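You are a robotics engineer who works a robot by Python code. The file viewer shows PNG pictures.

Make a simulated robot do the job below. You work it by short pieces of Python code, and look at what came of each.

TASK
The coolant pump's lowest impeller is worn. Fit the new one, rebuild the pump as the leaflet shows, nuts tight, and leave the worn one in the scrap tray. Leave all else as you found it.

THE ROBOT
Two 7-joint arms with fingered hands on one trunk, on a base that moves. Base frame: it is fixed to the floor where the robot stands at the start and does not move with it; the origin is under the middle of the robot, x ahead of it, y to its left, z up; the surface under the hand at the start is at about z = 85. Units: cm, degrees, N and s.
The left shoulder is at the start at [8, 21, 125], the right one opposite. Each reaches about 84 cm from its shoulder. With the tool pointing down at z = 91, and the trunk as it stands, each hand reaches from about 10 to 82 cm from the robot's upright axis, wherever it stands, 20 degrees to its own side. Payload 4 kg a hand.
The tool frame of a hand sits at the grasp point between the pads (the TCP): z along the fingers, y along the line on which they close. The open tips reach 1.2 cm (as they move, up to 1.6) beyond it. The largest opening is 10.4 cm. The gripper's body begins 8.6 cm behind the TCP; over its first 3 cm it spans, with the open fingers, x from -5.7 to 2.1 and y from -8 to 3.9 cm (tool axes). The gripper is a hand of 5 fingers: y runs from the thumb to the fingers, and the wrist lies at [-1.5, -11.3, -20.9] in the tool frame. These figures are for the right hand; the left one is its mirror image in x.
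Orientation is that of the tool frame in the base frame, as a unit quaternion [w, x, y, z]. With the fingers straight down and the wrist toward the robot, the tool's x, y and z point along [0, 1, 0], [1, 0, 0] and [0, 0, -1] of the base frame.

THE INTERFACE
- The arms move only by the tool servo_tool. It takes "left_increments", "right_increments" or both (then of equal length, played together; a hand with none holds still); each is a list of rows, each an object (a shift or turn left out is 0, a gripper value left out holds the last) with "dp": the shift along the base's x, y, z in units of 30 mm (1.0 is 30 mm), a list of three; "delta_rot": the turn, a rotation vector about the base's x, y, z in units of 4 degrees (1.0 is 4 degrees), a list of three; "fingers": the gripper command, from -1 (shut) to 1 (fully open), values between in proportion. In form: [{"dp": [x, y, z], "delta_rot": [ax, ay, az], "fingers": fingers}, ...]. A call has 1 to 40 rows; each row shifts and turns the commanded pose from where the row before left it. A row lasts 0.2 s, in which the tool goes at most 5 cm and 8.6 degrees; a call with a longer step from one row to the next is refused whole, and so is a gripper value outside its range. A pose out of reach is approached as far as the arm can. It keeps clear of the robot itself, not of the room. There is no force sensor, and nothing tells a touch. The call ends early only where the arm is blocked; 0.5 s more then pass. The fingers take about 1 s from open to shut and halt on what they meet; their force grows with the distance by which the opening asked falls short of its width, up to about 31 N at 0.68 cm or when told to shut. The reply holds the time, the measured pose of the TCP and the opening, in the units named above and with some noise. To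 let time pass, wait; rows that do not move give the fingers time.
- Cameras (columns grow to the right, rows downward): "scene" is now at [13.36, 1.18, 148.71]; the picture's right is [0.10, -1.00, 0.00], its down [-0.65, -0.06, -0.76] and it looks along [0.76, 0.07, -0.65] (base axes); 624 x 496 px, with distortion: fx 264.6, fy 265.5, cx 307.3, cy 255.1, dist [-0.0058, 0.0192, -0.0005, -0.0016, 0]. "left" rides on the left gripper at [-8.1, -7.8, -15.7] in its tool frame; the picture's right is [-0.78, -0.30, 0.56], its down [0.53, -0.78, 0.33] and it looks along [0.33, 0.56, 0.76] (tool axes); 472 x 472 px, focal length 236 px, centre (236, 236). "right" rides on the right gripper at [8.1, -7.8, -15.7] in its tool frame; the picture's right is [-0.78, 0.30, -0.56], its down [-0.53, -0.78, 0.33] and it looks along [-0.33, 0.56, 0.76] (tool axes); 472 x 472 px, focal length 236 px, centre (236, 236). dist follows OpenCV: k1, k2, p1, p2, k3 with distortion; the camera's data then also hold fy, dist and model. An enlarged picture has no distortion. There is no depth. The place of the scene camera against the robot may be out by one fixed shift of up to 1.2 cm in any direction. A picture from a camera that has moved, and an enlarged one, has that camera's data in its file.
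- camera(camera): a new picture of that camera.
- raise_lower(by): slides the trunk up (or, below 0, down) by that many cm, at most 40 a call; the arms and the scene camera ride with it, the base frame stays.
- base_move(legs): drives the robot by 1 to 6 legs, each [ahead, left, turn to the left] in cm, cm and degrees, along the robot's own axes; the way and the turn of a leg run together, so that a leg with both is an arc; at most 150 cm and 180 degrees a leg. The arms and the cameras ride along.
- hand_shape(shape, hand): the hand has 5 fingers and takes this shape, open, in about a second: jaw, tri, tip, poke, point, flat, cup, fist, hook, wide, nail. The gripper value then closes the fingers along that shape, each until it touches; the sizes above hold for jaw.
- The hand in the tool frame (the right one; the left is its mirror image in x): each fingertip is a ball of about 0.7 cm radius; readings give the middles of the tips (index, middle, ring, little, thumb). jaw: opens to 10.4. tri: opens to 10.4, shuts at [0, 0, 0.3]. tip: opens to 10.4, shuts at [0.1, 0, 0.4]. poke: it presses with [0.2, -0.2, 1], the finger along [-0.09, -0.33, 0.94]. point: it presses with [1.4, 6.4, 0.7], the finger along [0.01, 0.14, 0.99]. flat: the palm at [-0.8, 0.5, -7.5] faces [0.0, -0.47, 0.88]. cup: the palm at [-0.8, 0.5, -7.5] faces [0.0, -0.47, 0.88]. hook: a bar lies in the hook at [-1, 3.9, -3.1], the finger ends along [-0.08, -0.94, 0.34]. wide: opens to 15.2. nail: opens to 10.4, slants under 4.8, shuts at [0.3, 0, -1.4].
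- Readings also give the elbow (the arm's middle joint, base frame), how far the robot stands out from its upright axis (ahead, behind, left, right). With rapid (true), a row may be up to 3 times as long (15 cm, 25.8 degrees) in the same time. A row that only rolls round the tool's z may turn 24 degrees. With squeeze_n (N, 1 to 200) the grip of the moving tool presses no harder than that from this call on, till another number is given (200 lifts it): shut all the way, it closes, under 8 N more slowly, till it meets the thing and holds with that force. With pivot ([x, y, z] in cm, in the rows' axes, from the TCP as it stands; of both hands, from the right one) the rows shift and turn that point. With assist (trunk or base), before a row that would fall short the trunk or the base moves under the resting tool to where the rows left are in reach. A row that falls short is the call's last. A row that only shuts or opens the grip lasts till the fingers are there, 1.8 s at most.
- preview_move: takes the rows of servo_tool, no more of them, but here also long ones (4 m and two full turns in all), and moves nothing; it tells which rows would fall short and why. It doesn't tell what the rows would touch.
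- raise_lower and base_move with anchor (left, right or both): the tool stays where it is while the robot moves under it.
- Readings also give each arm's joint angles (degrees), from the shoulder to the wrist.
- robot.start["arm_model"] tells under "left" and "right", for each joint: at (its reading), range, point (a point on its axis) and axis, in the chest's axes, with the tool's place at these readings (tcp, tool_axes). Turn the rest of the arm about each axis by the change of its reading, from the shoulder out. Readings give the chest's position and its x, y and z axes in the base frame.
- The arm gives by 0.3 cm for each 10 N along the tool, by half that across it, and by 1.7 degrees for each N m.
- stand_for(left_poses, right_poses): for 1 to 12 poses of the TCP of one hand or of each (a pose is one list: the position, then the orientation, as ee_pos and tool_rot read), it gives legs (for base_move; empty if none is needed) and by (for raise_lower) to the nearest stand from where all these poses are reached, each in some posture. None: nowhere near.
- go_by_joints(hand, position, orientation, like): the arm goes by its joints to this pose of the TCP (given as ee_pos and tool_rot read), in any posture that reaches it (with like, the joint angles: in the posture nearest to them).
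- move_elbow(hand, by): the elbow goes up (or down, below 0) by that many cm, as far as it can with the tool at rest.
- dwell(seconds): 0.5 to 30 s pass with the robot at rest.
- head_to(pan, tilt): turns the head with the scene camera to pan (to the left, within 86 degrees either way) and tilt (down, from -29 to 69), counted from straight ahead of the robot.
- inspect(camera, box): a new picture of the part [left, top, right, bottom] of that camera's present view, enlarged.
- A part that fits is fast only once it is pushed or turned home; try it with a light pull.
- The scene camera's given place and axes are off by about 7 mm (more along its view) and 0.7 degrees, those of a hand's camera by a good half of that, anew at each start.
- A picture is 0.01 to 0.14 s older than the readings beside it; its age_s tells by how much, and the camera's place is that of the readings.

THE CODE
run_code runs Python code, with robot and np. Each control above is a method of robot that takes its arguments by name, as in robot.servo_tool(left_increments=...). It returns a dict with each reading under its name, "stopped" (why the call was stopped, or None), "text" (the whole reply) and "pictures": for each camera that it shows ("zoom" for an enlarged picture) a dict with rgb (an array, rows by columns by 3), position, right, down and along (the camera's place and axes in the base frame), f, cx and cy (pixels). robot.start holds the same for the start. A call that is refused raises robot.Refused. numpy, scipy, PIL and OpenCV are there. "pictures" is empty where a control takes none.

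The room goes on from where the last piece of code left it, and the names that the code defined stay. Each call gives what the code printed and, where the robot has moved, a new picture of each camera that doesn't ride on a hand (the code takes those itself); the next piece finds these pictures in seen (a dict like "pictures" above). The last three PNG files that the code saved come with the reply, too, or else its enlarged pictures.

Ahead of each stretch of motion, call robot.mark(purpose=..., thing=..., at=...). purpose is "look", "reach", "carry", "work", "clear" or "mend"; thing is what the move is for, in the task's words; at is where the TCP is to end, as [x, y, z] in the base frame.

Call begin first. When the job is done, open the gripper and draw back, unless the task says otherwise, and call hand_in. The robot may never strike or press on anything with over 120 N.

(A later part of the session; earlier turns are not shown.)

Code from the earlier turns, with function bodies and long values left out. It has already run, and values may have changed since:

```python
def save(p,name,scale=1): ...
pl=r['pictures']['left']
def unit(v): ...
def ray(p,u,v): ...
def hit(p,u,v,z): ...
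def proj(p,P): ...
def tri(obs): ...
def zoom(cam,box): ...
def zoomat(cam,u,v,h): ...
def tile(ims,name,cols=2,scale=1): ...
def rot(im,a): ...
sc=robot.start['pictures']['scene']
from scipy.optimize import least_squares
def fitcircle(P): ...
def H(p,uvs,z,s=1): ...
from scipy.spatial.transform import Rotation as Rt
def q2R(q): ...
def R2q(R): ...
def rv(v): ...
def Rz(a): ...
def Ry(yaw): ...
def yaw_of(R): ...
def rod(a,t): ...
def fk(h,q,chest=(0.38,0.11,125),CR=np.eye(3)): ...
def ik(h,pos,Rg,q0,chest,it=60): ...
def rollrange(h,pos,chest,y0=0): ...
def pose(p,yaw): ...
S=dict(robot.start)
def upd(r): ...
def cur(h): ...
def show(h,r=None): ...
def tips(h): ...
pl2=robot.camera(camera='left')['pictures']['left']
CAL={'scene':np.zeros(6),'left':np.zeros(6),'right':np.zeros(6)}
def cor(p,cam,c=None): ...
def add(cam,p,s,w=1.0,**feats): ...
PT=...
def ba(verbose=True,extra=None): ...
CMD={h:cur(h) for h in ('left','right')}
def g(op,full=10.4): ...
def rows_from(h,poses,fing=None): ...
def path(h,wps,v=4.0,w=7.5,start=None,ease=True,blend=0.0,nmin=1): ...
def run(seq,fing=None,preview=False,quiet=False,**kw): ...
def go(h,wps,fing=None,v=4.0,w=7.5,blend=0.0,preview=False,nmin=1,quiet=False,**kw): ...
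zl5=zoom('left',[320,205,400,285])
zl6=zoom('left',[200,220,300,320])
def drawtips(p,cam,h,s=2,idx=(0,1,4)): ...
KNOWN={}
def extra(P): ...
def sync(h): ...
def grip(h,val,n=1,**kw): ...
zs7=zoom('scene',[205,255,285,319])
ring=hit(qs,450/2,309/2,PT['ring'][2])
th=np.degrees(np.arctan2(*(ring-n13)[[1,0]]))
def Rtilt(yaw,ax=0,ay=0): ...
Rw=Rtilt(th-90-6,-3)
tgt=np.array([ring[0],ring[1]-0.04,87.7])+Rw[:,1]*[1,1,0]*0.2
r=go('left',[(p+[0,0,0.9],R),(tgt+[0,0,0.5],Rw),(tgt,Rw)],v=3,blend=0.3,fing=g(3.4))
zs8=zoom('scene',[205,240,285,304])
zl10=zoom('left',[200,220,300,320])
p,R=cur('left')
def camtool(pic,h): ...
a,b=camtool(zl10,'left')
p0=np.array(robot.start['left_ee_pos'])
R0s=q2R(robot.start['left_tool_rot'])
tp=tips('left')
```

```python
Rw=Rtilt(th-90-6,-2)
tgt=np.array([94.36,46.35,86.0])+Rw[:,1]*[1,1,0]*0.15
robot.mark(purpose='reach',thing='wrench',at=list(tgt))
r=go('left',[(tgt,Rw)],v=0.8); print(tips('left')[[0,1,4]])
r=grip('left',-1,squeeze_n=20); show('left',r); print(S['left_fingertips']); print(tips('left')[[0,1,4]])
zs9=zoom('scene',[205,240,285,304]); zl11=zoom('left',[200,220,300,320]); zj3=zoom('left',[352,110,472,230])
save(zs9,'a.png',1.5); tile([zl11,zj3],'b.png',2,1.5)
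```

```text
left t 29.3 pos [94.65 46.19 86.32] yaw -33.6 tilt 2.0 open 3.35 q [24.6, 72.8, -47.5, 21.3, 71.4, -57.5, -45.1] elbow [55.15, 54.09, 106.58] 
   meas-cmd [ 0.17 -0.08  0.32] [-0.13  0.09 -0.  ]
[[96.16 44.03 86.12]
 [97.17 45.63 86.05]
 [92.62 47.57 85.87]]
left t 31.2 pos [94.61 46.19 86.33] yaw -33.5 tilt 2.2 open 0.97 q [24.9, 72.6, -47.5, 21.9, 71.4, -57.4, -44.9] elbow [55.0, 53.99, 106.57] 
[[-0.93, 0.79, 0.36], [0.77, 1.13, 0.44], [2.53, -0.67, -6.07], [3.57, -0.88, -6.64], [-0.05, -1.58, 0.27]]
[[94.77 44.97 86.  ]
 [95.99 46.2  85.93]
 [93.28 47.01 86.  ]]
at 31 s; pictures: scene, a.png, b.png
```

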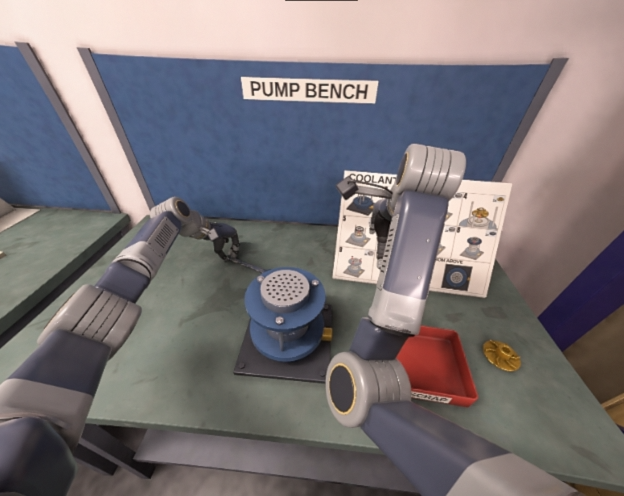

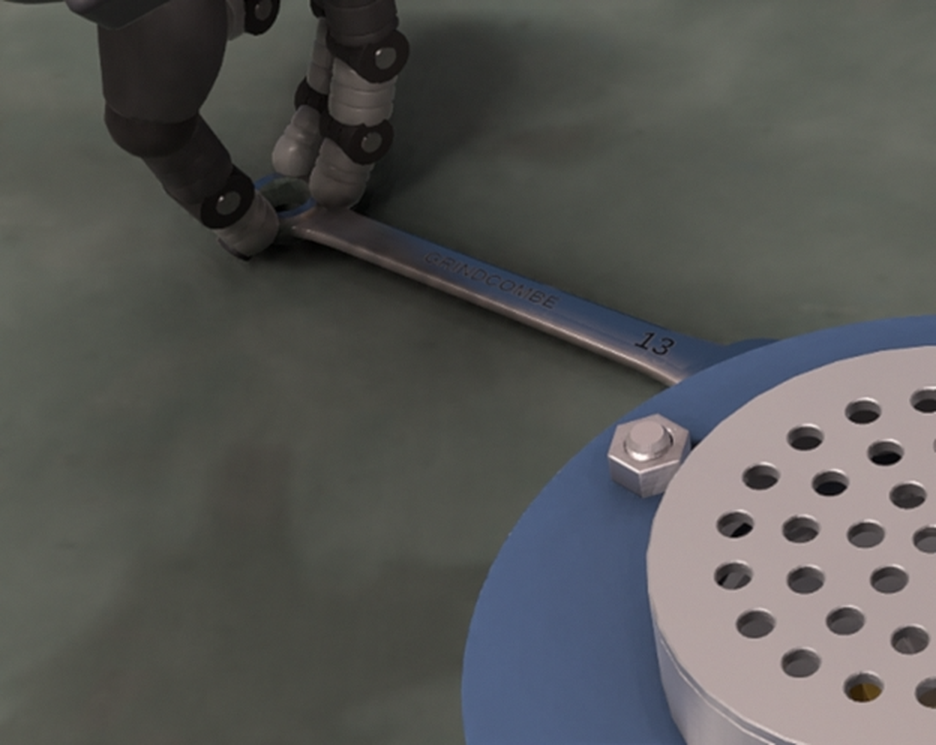

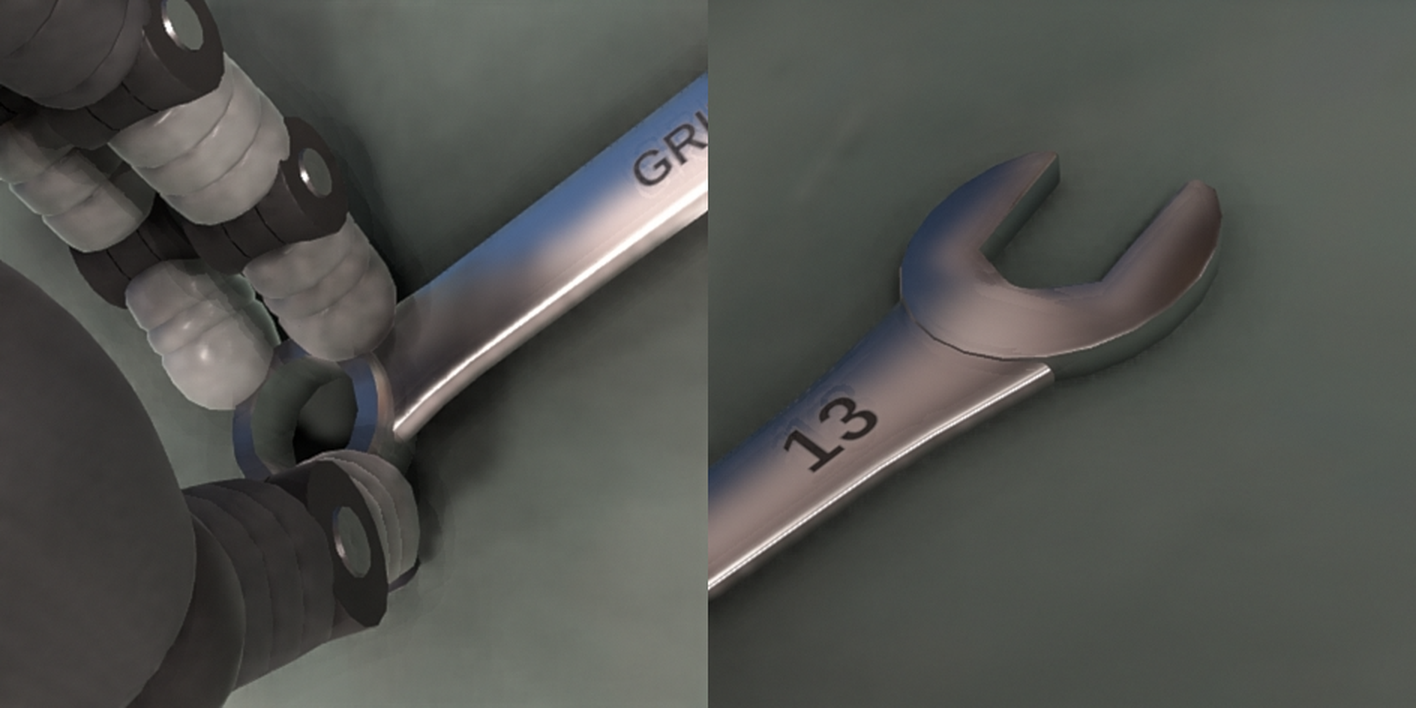

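```python
robot.mark(purpose='carry',thing='wrench',at=[94.5,46.3,87.5])
p,R=CMD['left']
r=go('left',[(p+[0,0,1.3],R)],v=0.5); print(S['left_fingertips'])
zs9=zoom('scene',[205,240,285,304]); zl12=zoom('left',[200,220,300,320]); zj4=zoom('left',[352,110,472,230])
save(zs9,'a.png',1.5); tile([zl12,zj4],'b.png',2,1.5)
```

```text
left t 32.5 pos [94.41 46.36 87.21] yaw -33.5 tilt 2.1 open 0.91 q [25.6, 73.0, -47.6, 23.6, 70.7, -58.7, -43.5] elbow [54.99, 54.32, 106.9] 
   meas-cmd [-0.07  0.09 -0.09] [-0.23  0.04  0.1 ]
[[-0.82, 0.56, 0.29], [1.03, 1.16, 0.47], [2.51, -0.45, -6.54], [3.71, -0.59, -7.13], [0.17, -1.15, 0.07]]
at 32 s; pictures: scene, a.png, b.png
```

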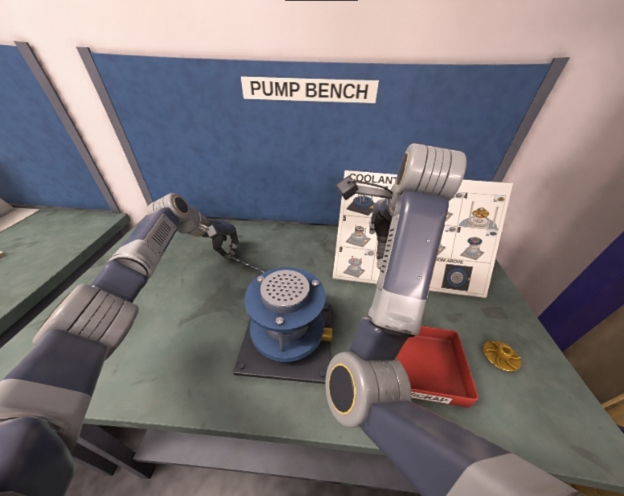

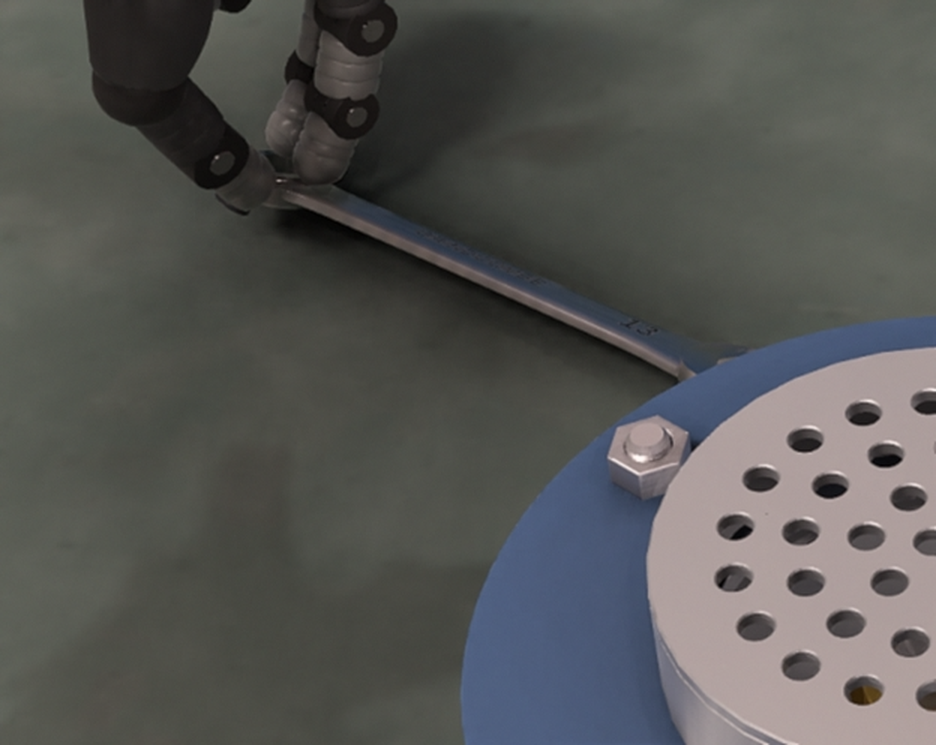

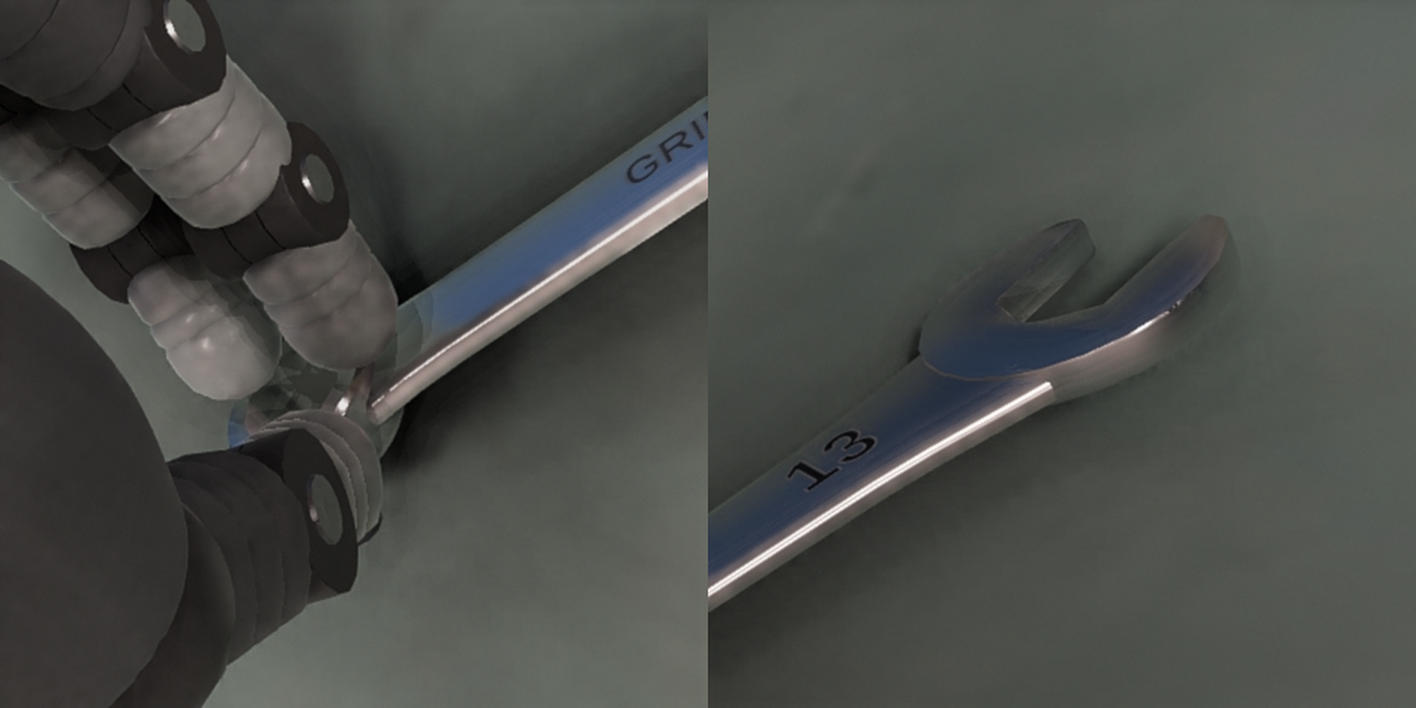

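```python
pT=np.array([94.61,46.19,86.33]); RT=Rtilt(-33.5,-2.2)
q=cor(zl11,'left')
for z in (85.85,86.0):
    e=H(q,[(233,430),(246,385),(385,400),(375,445),(290,340),(250,470)],z,1.5); c,rr,_=fitcircle(e); print(z,c,rr,RT.T@(np.r_[c,z]-pT))
# ring height from the view before the grip: top rim centre against the bottom rim
q=cor(zl10,'left')
top=H(q,[(392,600),(410,537),(470,485),(520,478),(575,520),(585,590),(555,660),(415,668)],86.0,2); print('top',fitcircle(top))
inner=H(q,[(417,595),(425,553),(453,522),(490,509),(526,516),(549,542),(556,580),(546,621),(517,653),(482,667),(446,660),(422,634)],86.0,2); c,rr,_=fitcircle(inner); print('inner',c,rr)
for z in (85.0,85.1,85.2,85.3):
    b=H(q,[(535,532),(498,545),(473,577),(465,615),(472,650)],z,2); print(z,np.linalg.norm(b[:,:2]-c,axis=1))
zz=zoom('scene',[215,240,255,272]); save(zz,'a.png',1.5)
zz2=zoom('left',[222,250,272,300]); save(zz2,'b.png',2)
```

```text
85.85 [94.22 46.36] 1.0133624874393723 [-0.07 -0.44  0.46]
86.0 [94.11 46.35] 1.0038941313172087 [-0.14 -0.51  0.31]
top (array([94.28, 46.4 ]), np.float64(1.024107661063317), np.float64(0.023950868401845904))
inner [94.3  46.42] 0.7424374941122277
85.0 [0.76 0.82 0.84 0.82 0.8 ]
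85.1 [0.73 0.77 0.77 0.76 0.75]
85.2 [0.7  0.71 0.7  0.7  0.71]
85.3 [0.68 0.65 0.63 0.64 0.67]
at 32 s; pictures: a.png, b.png
```

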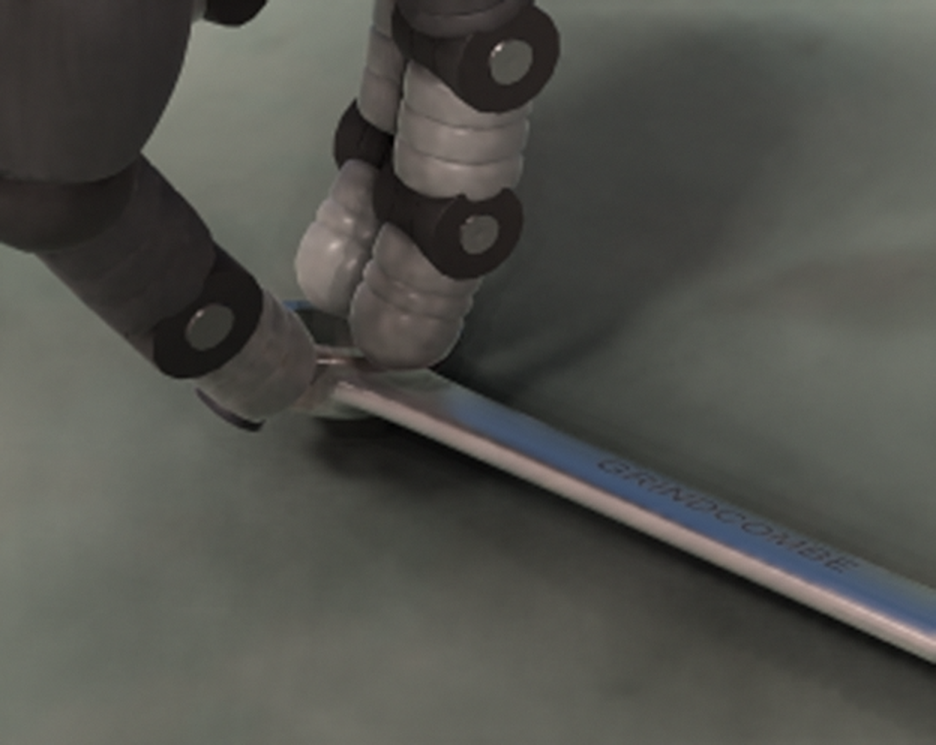

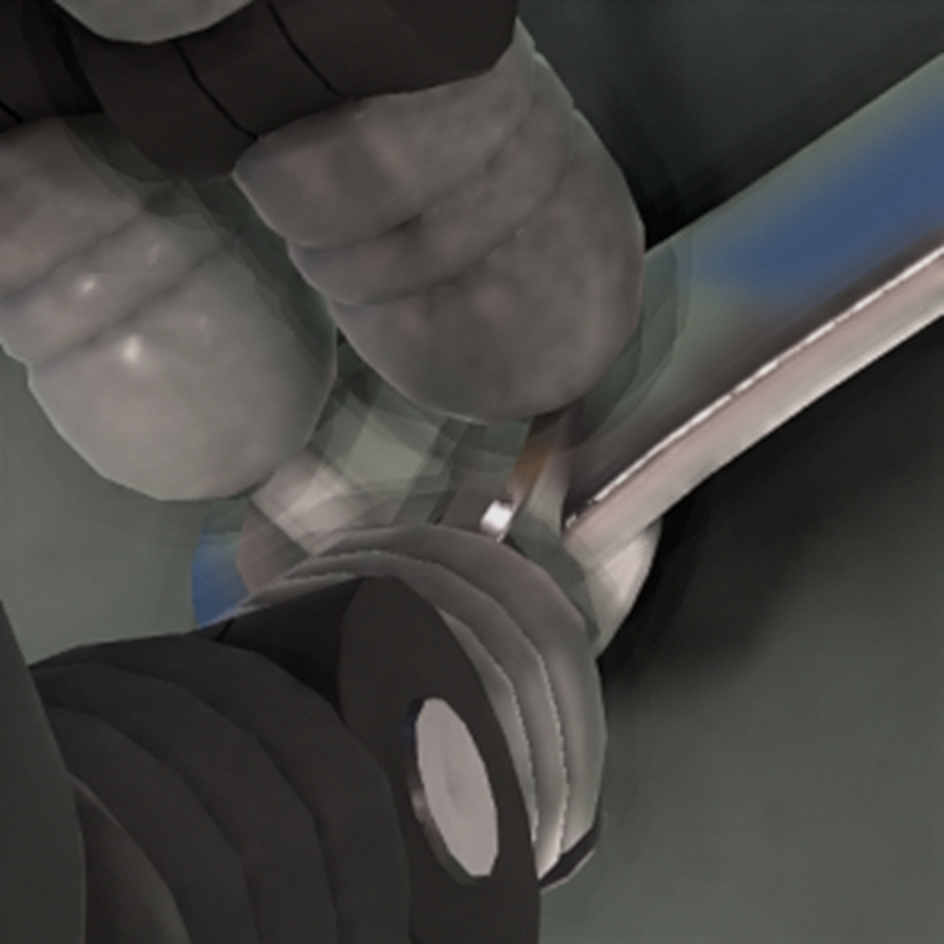

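```python
# wrench model from the flat view zl5 (top face of the head at about z=85.6)
q=cor(zl5,'left'); zt=PT['n13'][2]+0.06
print(PT['n13'],PT['G'],PT['ring'],PT['j1'],PT['j2'])
Jw={k:hit(q,u/2,v/2,zt) for k,(u,v) in dict(j1=(517,383),j2=(666,489),tip1=(647,254),tip2=(806,363),th1=(544,450),th2=(570,471)).items()}
axw=unit((PT['ring']-PT['n13'])*[1,1,0]); Rw0=np.array([axw,np.cross([0,0,1],axw),[0,0,1]]).T
jd=unit((Jw['tip1']-Jw['j1'])+(Jw['tip2']-Jw['j2'])); o=(Jw['j1']+Jw['j2'])/2+jd*0.39; o[2]=zt-0.28
WM={k:Rw0.T@(v-o) for k,v in {**Jw,'n13':PT['n13'],'G':PT['G'],'ring':PT['ring']}.items()}
for k,v in WM.items(): print(k,v)
print('jaw opens toward',np.degrees(np.arctan2(*(Rw0.T@jd)[[1,0]])),'gap',np.linalg.norm(Jw['j1']-Jw['j2']))
def pnp(obs,model,p0,Ri,prior=None):
    def res(x):
        R=rv(x[3:])@Ri; out=[]
        for pic,k,u,v in obs: out+=list(proj(pic,x[:3]+R@model[k])[0]-[u,v])
        if prior: out+=list(prior(x[:3],R))
        return np.array(out)
    s=least_squares(res,np.r_[p0,0,0,0]); return s.x[:3],rv(s.x[3:])@Ri,np.sqrt((s.fun**2).mean())
qa=cor(zj4,'left'); qb=cor(zl12,'left'); qs=cor(zs9,'scene')
obs=[(qa,'n13',(833-708)/1.5,461/1.5),(qa,'j1',(999-708)/1.5,301/1.5),(qa,'j2',(1103-708)/1.5,304/1.5),(qa,'tip2',(1203-708)/1.5,217/1.5),(qa,'tip1',(1081-708)/1.5,222/1.5),(qb,'G',641/1.5,170/1.5),(qs,'n13',640/1.5,326/1.5)]
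pw,Rwr,e=pnp(obs,WM,[87.5,33,86],Rz(62)); print(pw,Rt.from_matrix(Rwr).as_euler('ZYX',degrees=True),e,'ring mid',pw+Rwr@[WM['ring'][0],0,0.1])
print(tips('left')[[0,1,4]])
```

```text
[89.16 35.96 85.44] [91.13 42.71 85.45] [92.41 47.38 85.86] [89.33 33.16 85.08] [87.93 33.21 85.2 ]
j1 [ 0.56 -0.55  0.28]
j2 [0.19 0.75 0.28]
tip1 [-0.76 -0.94  0.28]
tip2 [-1.12  0.42  0.28]
th1 [0.71 0.03 0.28]
th2 [0.65 0.28 0.28]
n13 [3.17 0.28 0.22]
G [10.2   0.24  0.23]
ring [15.04  0.28  0.64]
jaw opens toward -164.59642462881163 gap 1.3520686786995033
[87.33 33.37 85.71] [59.84 -0.88 27.92] 1.5479998115735703 ring mid [94.92 46.36 86.03]
[[94.43 45.36 86.94]
 [95.96 46.57 86.78]
 [93.55 47.13 87.1 ]]
at 32 s; pictures: none, as the robot has not moved
```

```python
robot.mark(purpose='mend',thing='wrench',at=[94.6,46.2,86.6])
p,R=CMD['left']
r=go('left',[(p+[0,0,-0.6],R)],fing=g(3.2),v=0.2,nmin=4); print(S['left_fingertips'])
zs9=zoom('scene',[205,240,285,304]); zl12=zoom('left',[200,220,300,320]); zj4=zoom('left',[352,110,472,230])
save(zs9,'a.png',1.5); tile([zl12,zj4],'b.png',2,1.5)
sc3=seen['scene']
```

```text
left t 34.8 pos [94.39 46.4  86.66] yaw -33.5 tilt 2.2 open 3.28 q [25.6, 72.5, -47.4, 23.4, 70.6, -58.2, -43.9] elbow [54.79, 54.45, 106.61] 
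   meas-cmd [-0.09  0.13 -0.04] [-0.18 -0.06  0.1 ]
[[-0.88, 2.2, 0.49], [0.89, 2.3, 0.51], [2.49, -0.73, -5.54], [3.71, -0.85, -6.16], [0.09, -2.24, 0.3]]
at 35 s; pictures: scene, a.png, b.png
```

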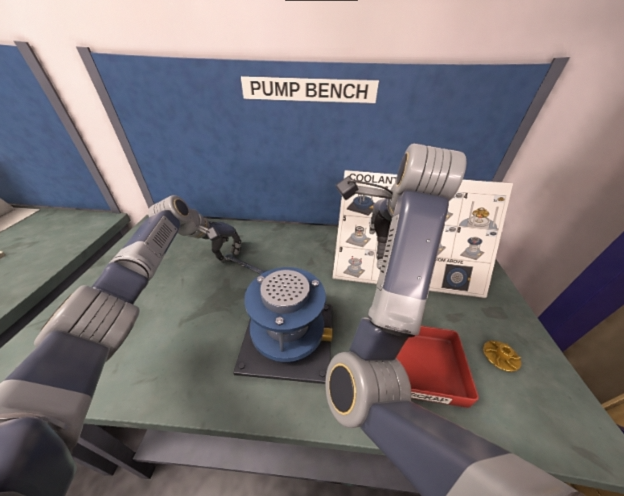

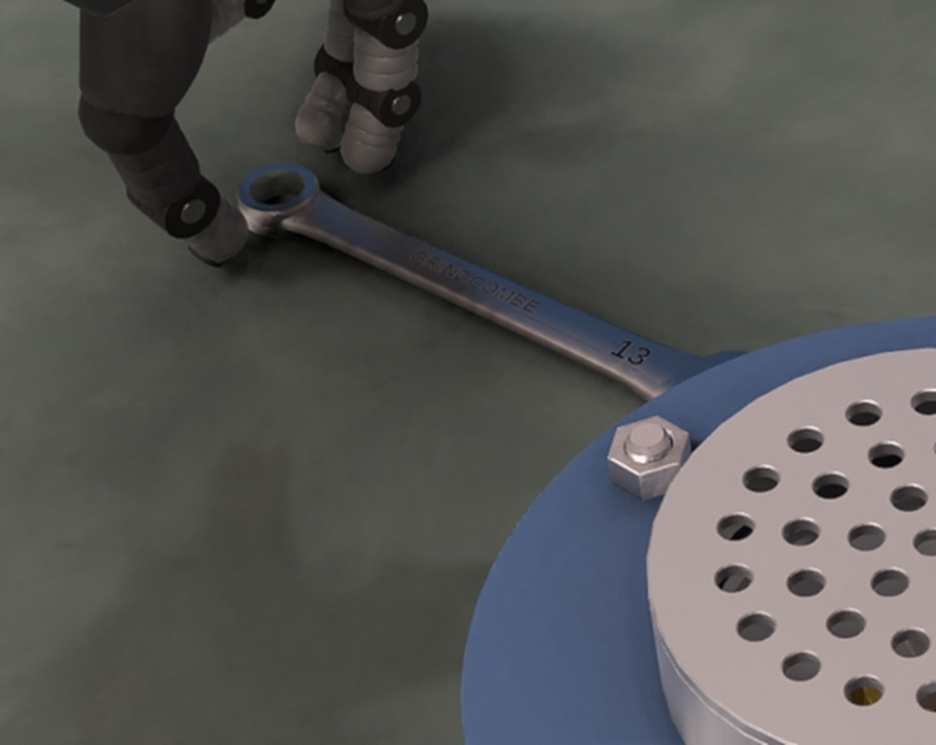

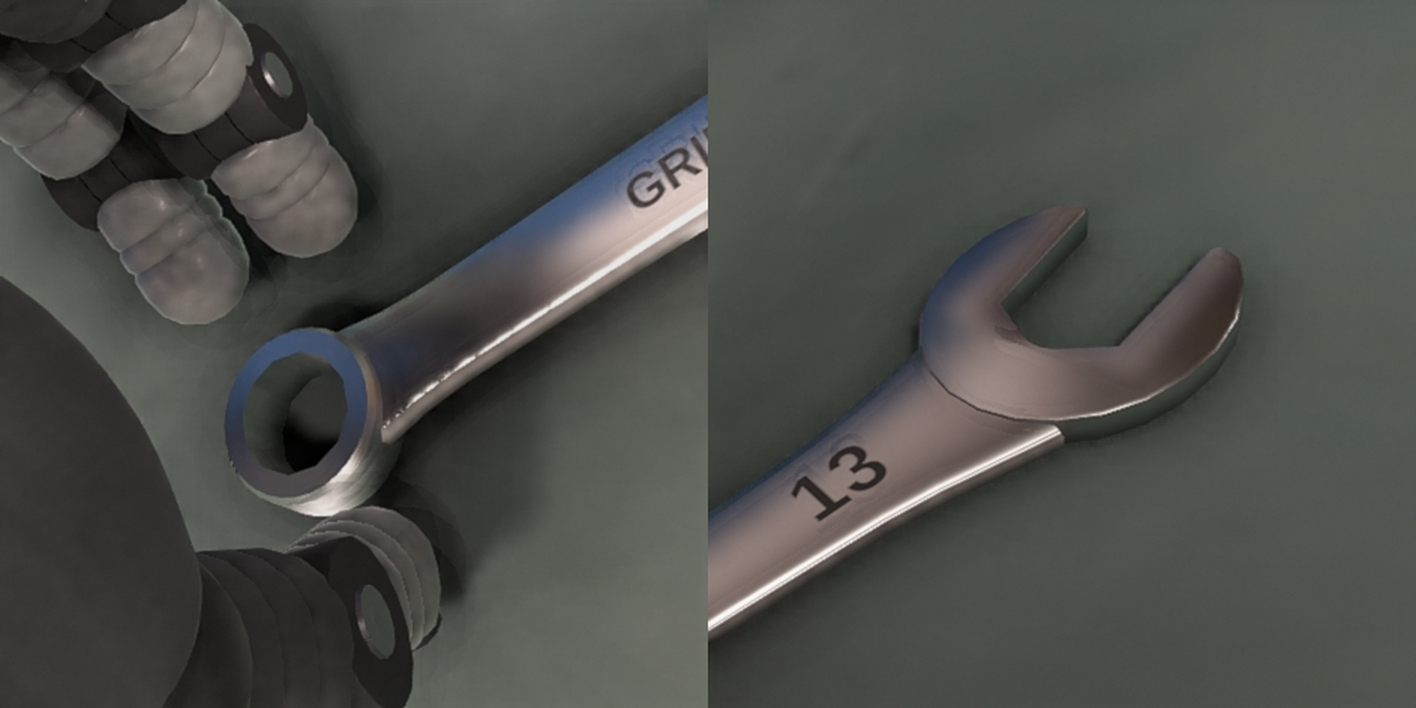

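```python
ze=zoom('scene',[0,370,150,470]); save(ze,'a.png',1.5)
q=cor(zl12,'left'); ring=hit(q,296/1.5,411/1.5,85.95); n13=hit(cor(zj4,'left'),(838-708)/1.5,484/1.5,85.55); print(ring,n13,np.degrees(np.arctan2(*(ring-n13)[[1,0]])))
print(hit(cor(zs9,'scene'),278/1.5,187/1.5,85.95))
q=cor(sc,'scene'); print([hit(q,u,v,85.03) for u,v in [(5,313),(467,400)]])
q=cor(pl,'left'); print([hit(q,u/2,v/2,85.03) for u,v in [(323,723),(620,629),(940,510)]])
q=cor(pl2,'left'); print([hit(q,u/2,v/2,85.03) for u,v in [(485,921),(700,860),(940,793)]])
```

```text
[94.59 46.62 85.95] [88.58 36.49 85.55] 59.29760017286778
[94.62 46.63 85.95]
[array([52.61, 90.06, 85.03]), array([ 40.54, -33.13,  85.03])]
[array([53.18, 90.77, 85.03]), array([47.01, 44.34, 85.03]), array([44.47, 15.07, 85.03])]
[array([53.07, 90.82, 85.03]), array([50.66, 67.31, 85.03]), array([48.69, 48.63, 85.03])]
at 35 s; pictures: a.png
```

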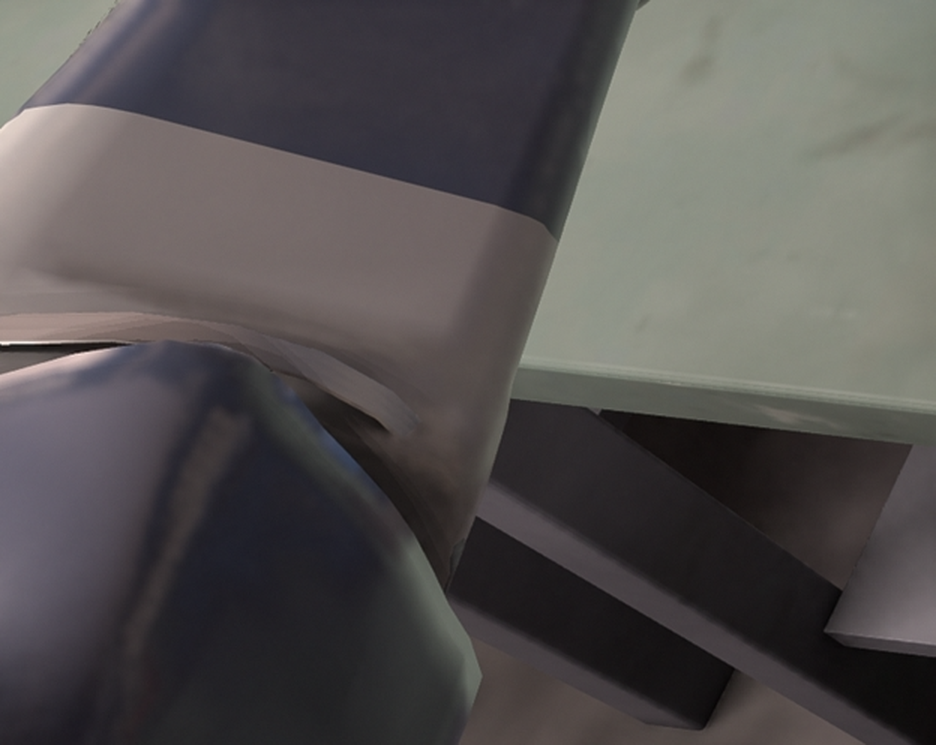

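```python
sync('left')
yw=59.3-90-3
Ra=Rtilt(yw,0.5); pa=np.array([94.6,46.62,86.3])+Ra[:,1]*[1,1,0]*0.1
for yend,ye in ((45,72),(35,76),(45,78)):
    xe=50.66+(ye-67.31)*0.104-3.5
    wps=[(pa,Ra),((84,54,86.3),Rtilt(-12,0.5)),((66,ye-7,86.3),Rtilt(yend-22,0.5)),((xe,ye,86.3),Rtilt(yend,0.5))]
    go('left',wps,preview=True,blend=1.5)
    qq=np.array(S['left_joint angles'])
    for p,R in path('left',wps):
        qq,e=ik('left',Rz(6)@(p-np.array(S['chest position'])),Rz(6)@R,qq,(0,0,0),20)
    print(qq,e)
```

```text
16 rows: every row is in reach
left fingertips at the last pose, as now bent (base frame): [[49.9, 72.9, 85.9], [48.6, 74.2, 85.9], [45.4, 73.3, 92.0], [44.6, 74.0, 92.6], [46.0, 70.3, 86.1]]
[ 78.62   7.09  -7.56 121.59  12.5  -93.75 -15.11] 0.0002449431428440672
16 rows: every row is in reach
left fingertips at the last pose, as now bent (base frame): [[50.5, 76.5, 85.9], [49.4, 78.0, 85.9], [46.1, 77.6, 91.9], [45.4, 78.4, 92.5], [46.2, 74.6, 86.1]]
[ 81.23  15.73  -4.5  111.4   21.45 -95.62 -27.39] 0.0005701656456571756
16 rows: every row is in reach
left fingertips at the last pose, as now bent (base frame): [[50.5, 78.9, 85.9], [49.2, 80.2, 85.9], [46.1, 79.2, 91.9], [45.2, 80.0, 92.5], [46.6, 76.3, 86.1]]
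[ 80.81  17.    -6.51 109.82  15.25 -92.35 -17.68] 0.0006763830280952458
at 35 s; pictures: scene
```

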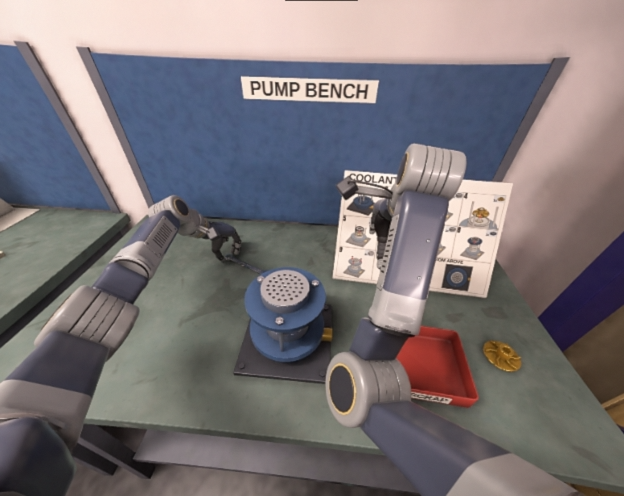

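```python
robot.mark(purpose='mend',thing='wrench',at=[47.7,72,86.3])
r=go('left',[(pa,Ra)],v=0.5)
r=grip('left',-1,squeeze_n=7); show('left',r); print(S['left_fingertips'])
za=zoom('left',[200,220,300,320])
r=go('left',[((86,52.5,86.33),Rtilt(-16,0.5))],v=2.5); print(S['left_fingertips'])
zb=zoom('left',[200,220,300,320]); pl7=robot.camera(camera='left')['pictures']['left']
tile([za,zb],'a.png',2,1.5); save(pl7,'b.png',2)
```

```text
left t 36.0 pos [94.89 46.41 86.31] yaw -33.5 tilt 0.7 open 3.28 q [22.1, 75.5, -47.2, 15.7, 70.9, -58.6, -46.3] elbow [55.9, 52.83, 108.41] 
   meas-cmd [ 0.21 -0.15  0.01] [0.07 0.16 0.16]
left t 37.3 pos [94.88 46.42 86.35] yaw -33.5 tilt 0.5 open 1.38 q [22.1, 75.5, -47.2, 15.6, 71.0, -58.6, -46.3] elbow [55.95, 52.98, 108.07] 
[[-0.86, 1.01, 0.4], [0.81, 1.17, 0.34], [2.49, -0.73, -5.54], [3.73, -0.75, -6.26], [0.02, -1.72, 0.31]]
left t 39.0 pos [85.93 52.29 86.56] yaw -15.7 tilt 0.2 open 1.23 q [48.4, 59.9, -57.9, 62.6, 53.7, -63.6, -9.3] elbow [46.38, 61.59, 101.19] 
   meas-cmd [-0.07 -0.21  0.23] [-0.11 -0.32  0.31]
[[-0.81, 1.09, 0.3], [0.84, 1.14, 0.26], [2.48, -0.51, -6.25], [3.64, -0.73, -6.76], [-0.11, -1.29, 0.23]]
at 39 s; pictures: scene, a.png, b.png
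```

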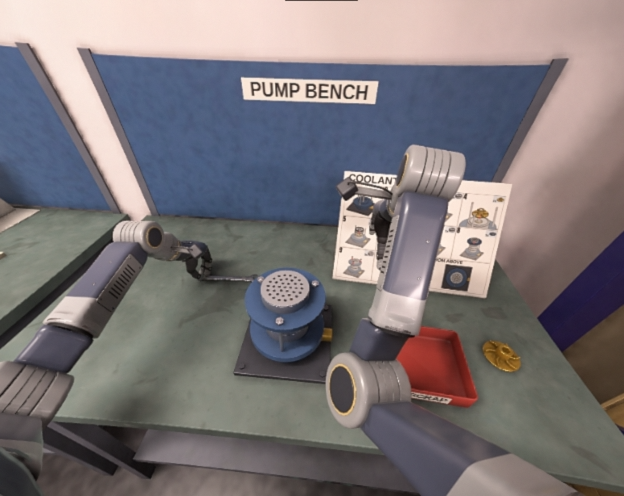

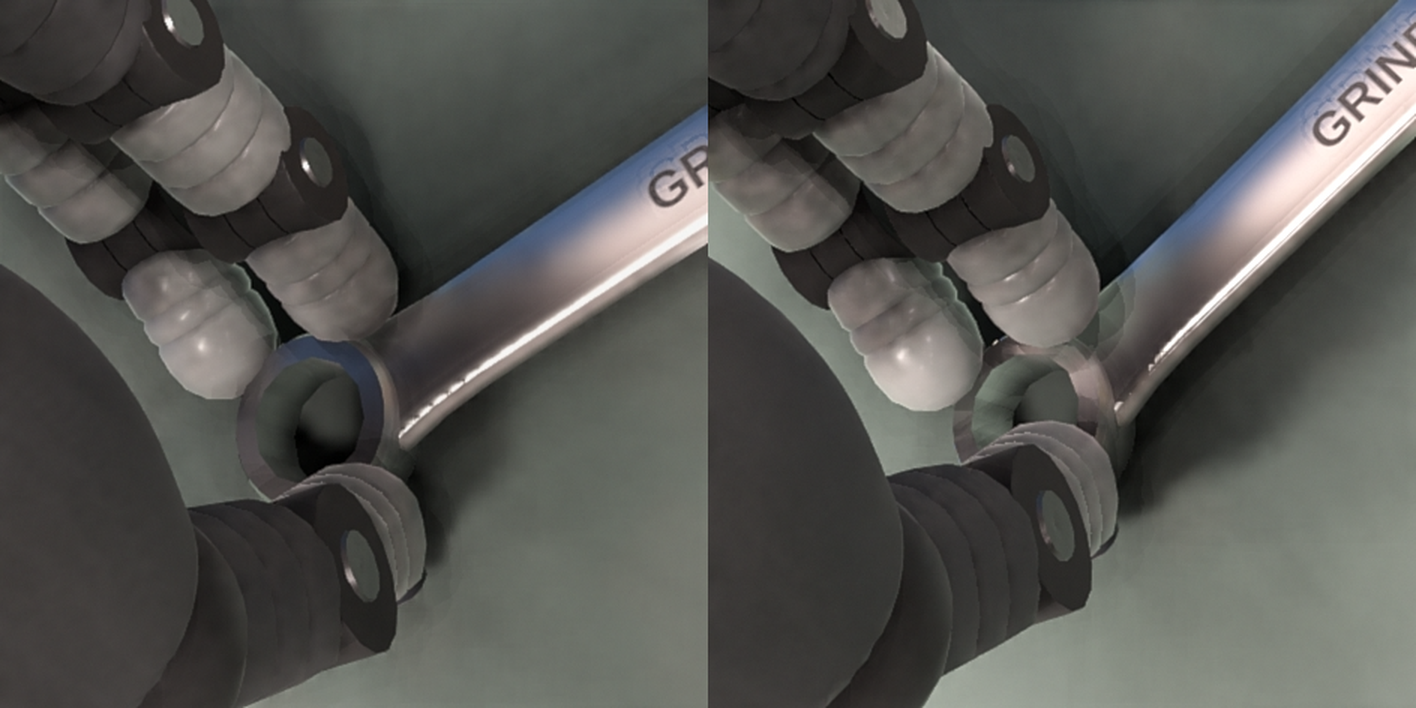

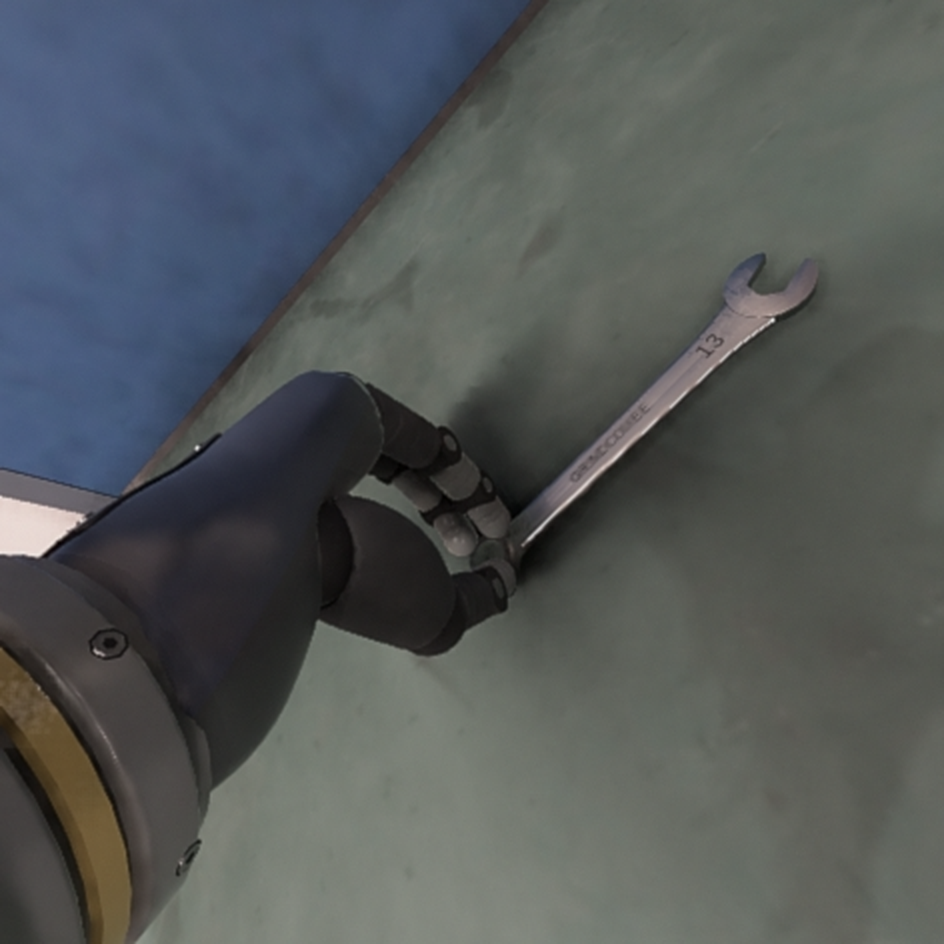

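```python
p,R=CMD['left']; u=unit(np.array([47.7,72,0])-[86,52.5,0]); z0=86.05
wps=[(np.r_[(p+u*s)[:2],z0],Rtilt(y,0.5)) for s,y in ((0.8,-13),(5,3),(10,15),(20,30))]
r=go('left',wps,v=2.5); print(S['left_fingertips'])
zb=zoom('left',[200,220,300,320]); pl7=robot.camera(camera='left')['pictures']['left']
save(zb,'a.png',1.5); save(pl7,'b.png',2)
```

```text
left t 41.4 pos [67.96 61.44 86.71] yaw 30.0 tilt 0.5 open 1.3 q [81.6, 38.2, -67.1, 105.8, 18.9, -85.3, 32.4] elbow [31.22, 61.23, 93.12] 
   meas-cmd [-0.22 -0.13  0.66] [-0.22 -0.56  0.  ]
[[-0.88, 1.0, 0.3], [0.9, 1.06, 0.3], [2.48, -0.51, -6.25], [3.64, -0.73, -6.76], [-0.11, -1.29, 0.23]]
at 41 s; pictures: scene, a.png, b.png
```

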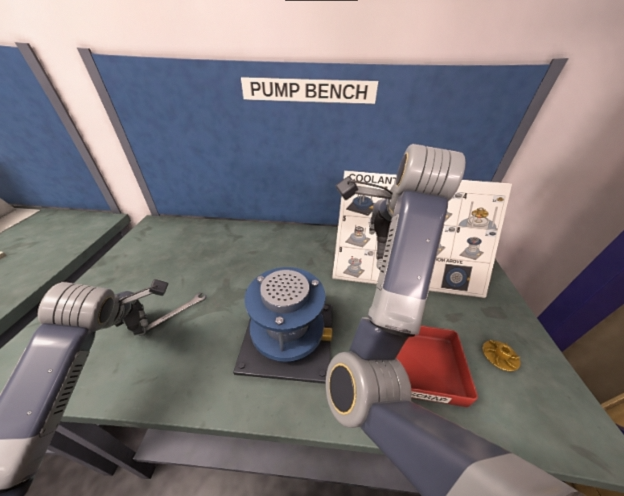

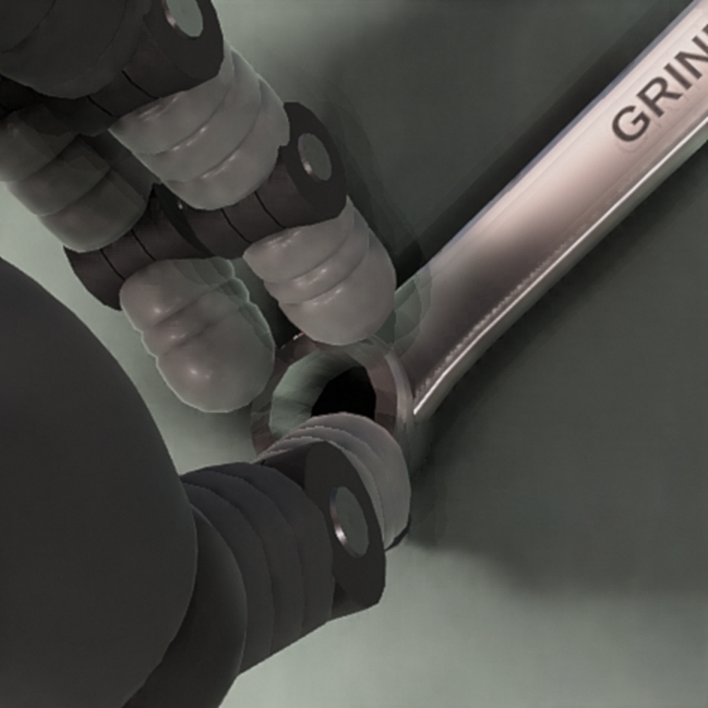

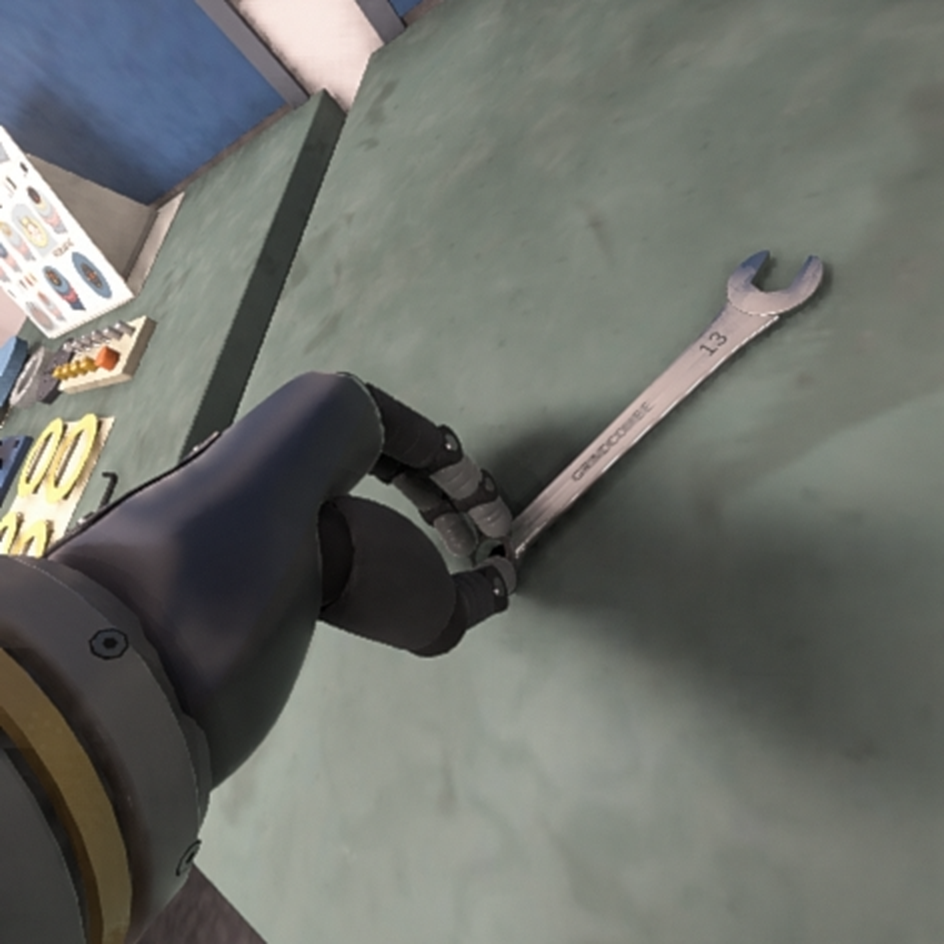

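```python
print(r['text'])
zs10=zoom('scene',[120,275,215,350]); zj5=zoom('left',[330,110,420,200])
save({'rgb':drawtips(zs10,'scene','left')},'a.png'); save(zj5,'b.png',2)
```

```text
time_s: 41.4
left_ee_pos: [67.96, 61.44, 86.71]
left_tool_rot: [0.003, 0.5, 0.866, -0.003]
left_opening: 1.3
left_shape: tri
left_fingertips: [[-0.88, 1.0, 0.3], [0.9, 1.06, 0.3], [2.48, -0.51, -6.25], [3.64, -0.73, -6.76], [-0.11, -1.29, 0.23]]
left_joint angles: [81.6, 38.2, -67.1, 105.8, 18.9, -85.3, 32.4]
left_elbow: [31.22, 61.23, 93.12]
right_ee_pos: [75.5, 7.28, 105.13]
right_tool_rot: [0.0, 0.743, 0.67, -0.001]
right_opening: 10.36
right_shape: jaw
right_fingertips: [[0.65, 5.8, 0.29], [-1.12, 5.87, 0.36], [-2.73, 5.91, 0.02], [-4.28, 5.71, -1.87], [0.04, -6.0, 0.21]]
right_joint angles: [-32.5, 63.9, 27.5, 86.6, -32.1, -104.0, -9.0]
right_elbow: [47.36, 14.49, 102.21]
left joints allow a turn about the tool's z of: [200.0, -50.0]
trunk travel left (down, up): [-54.5, 29.5]
robot x, y, heading: [18.48, 22.98, -6.0]
stands out: [65.9, 27.0, 49.4, 29.9]
chest position: [18.91, 23.41, 116.95]
chest axes: [[0.9947, -0.1031, -0.002], [0.1031, 0.9947, -0.0005], [0.0021, 0.0003, 1.0]]
head pan, tilt: [5.5, 40.4]
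at 41 s; pictures: a.png, b.png
```

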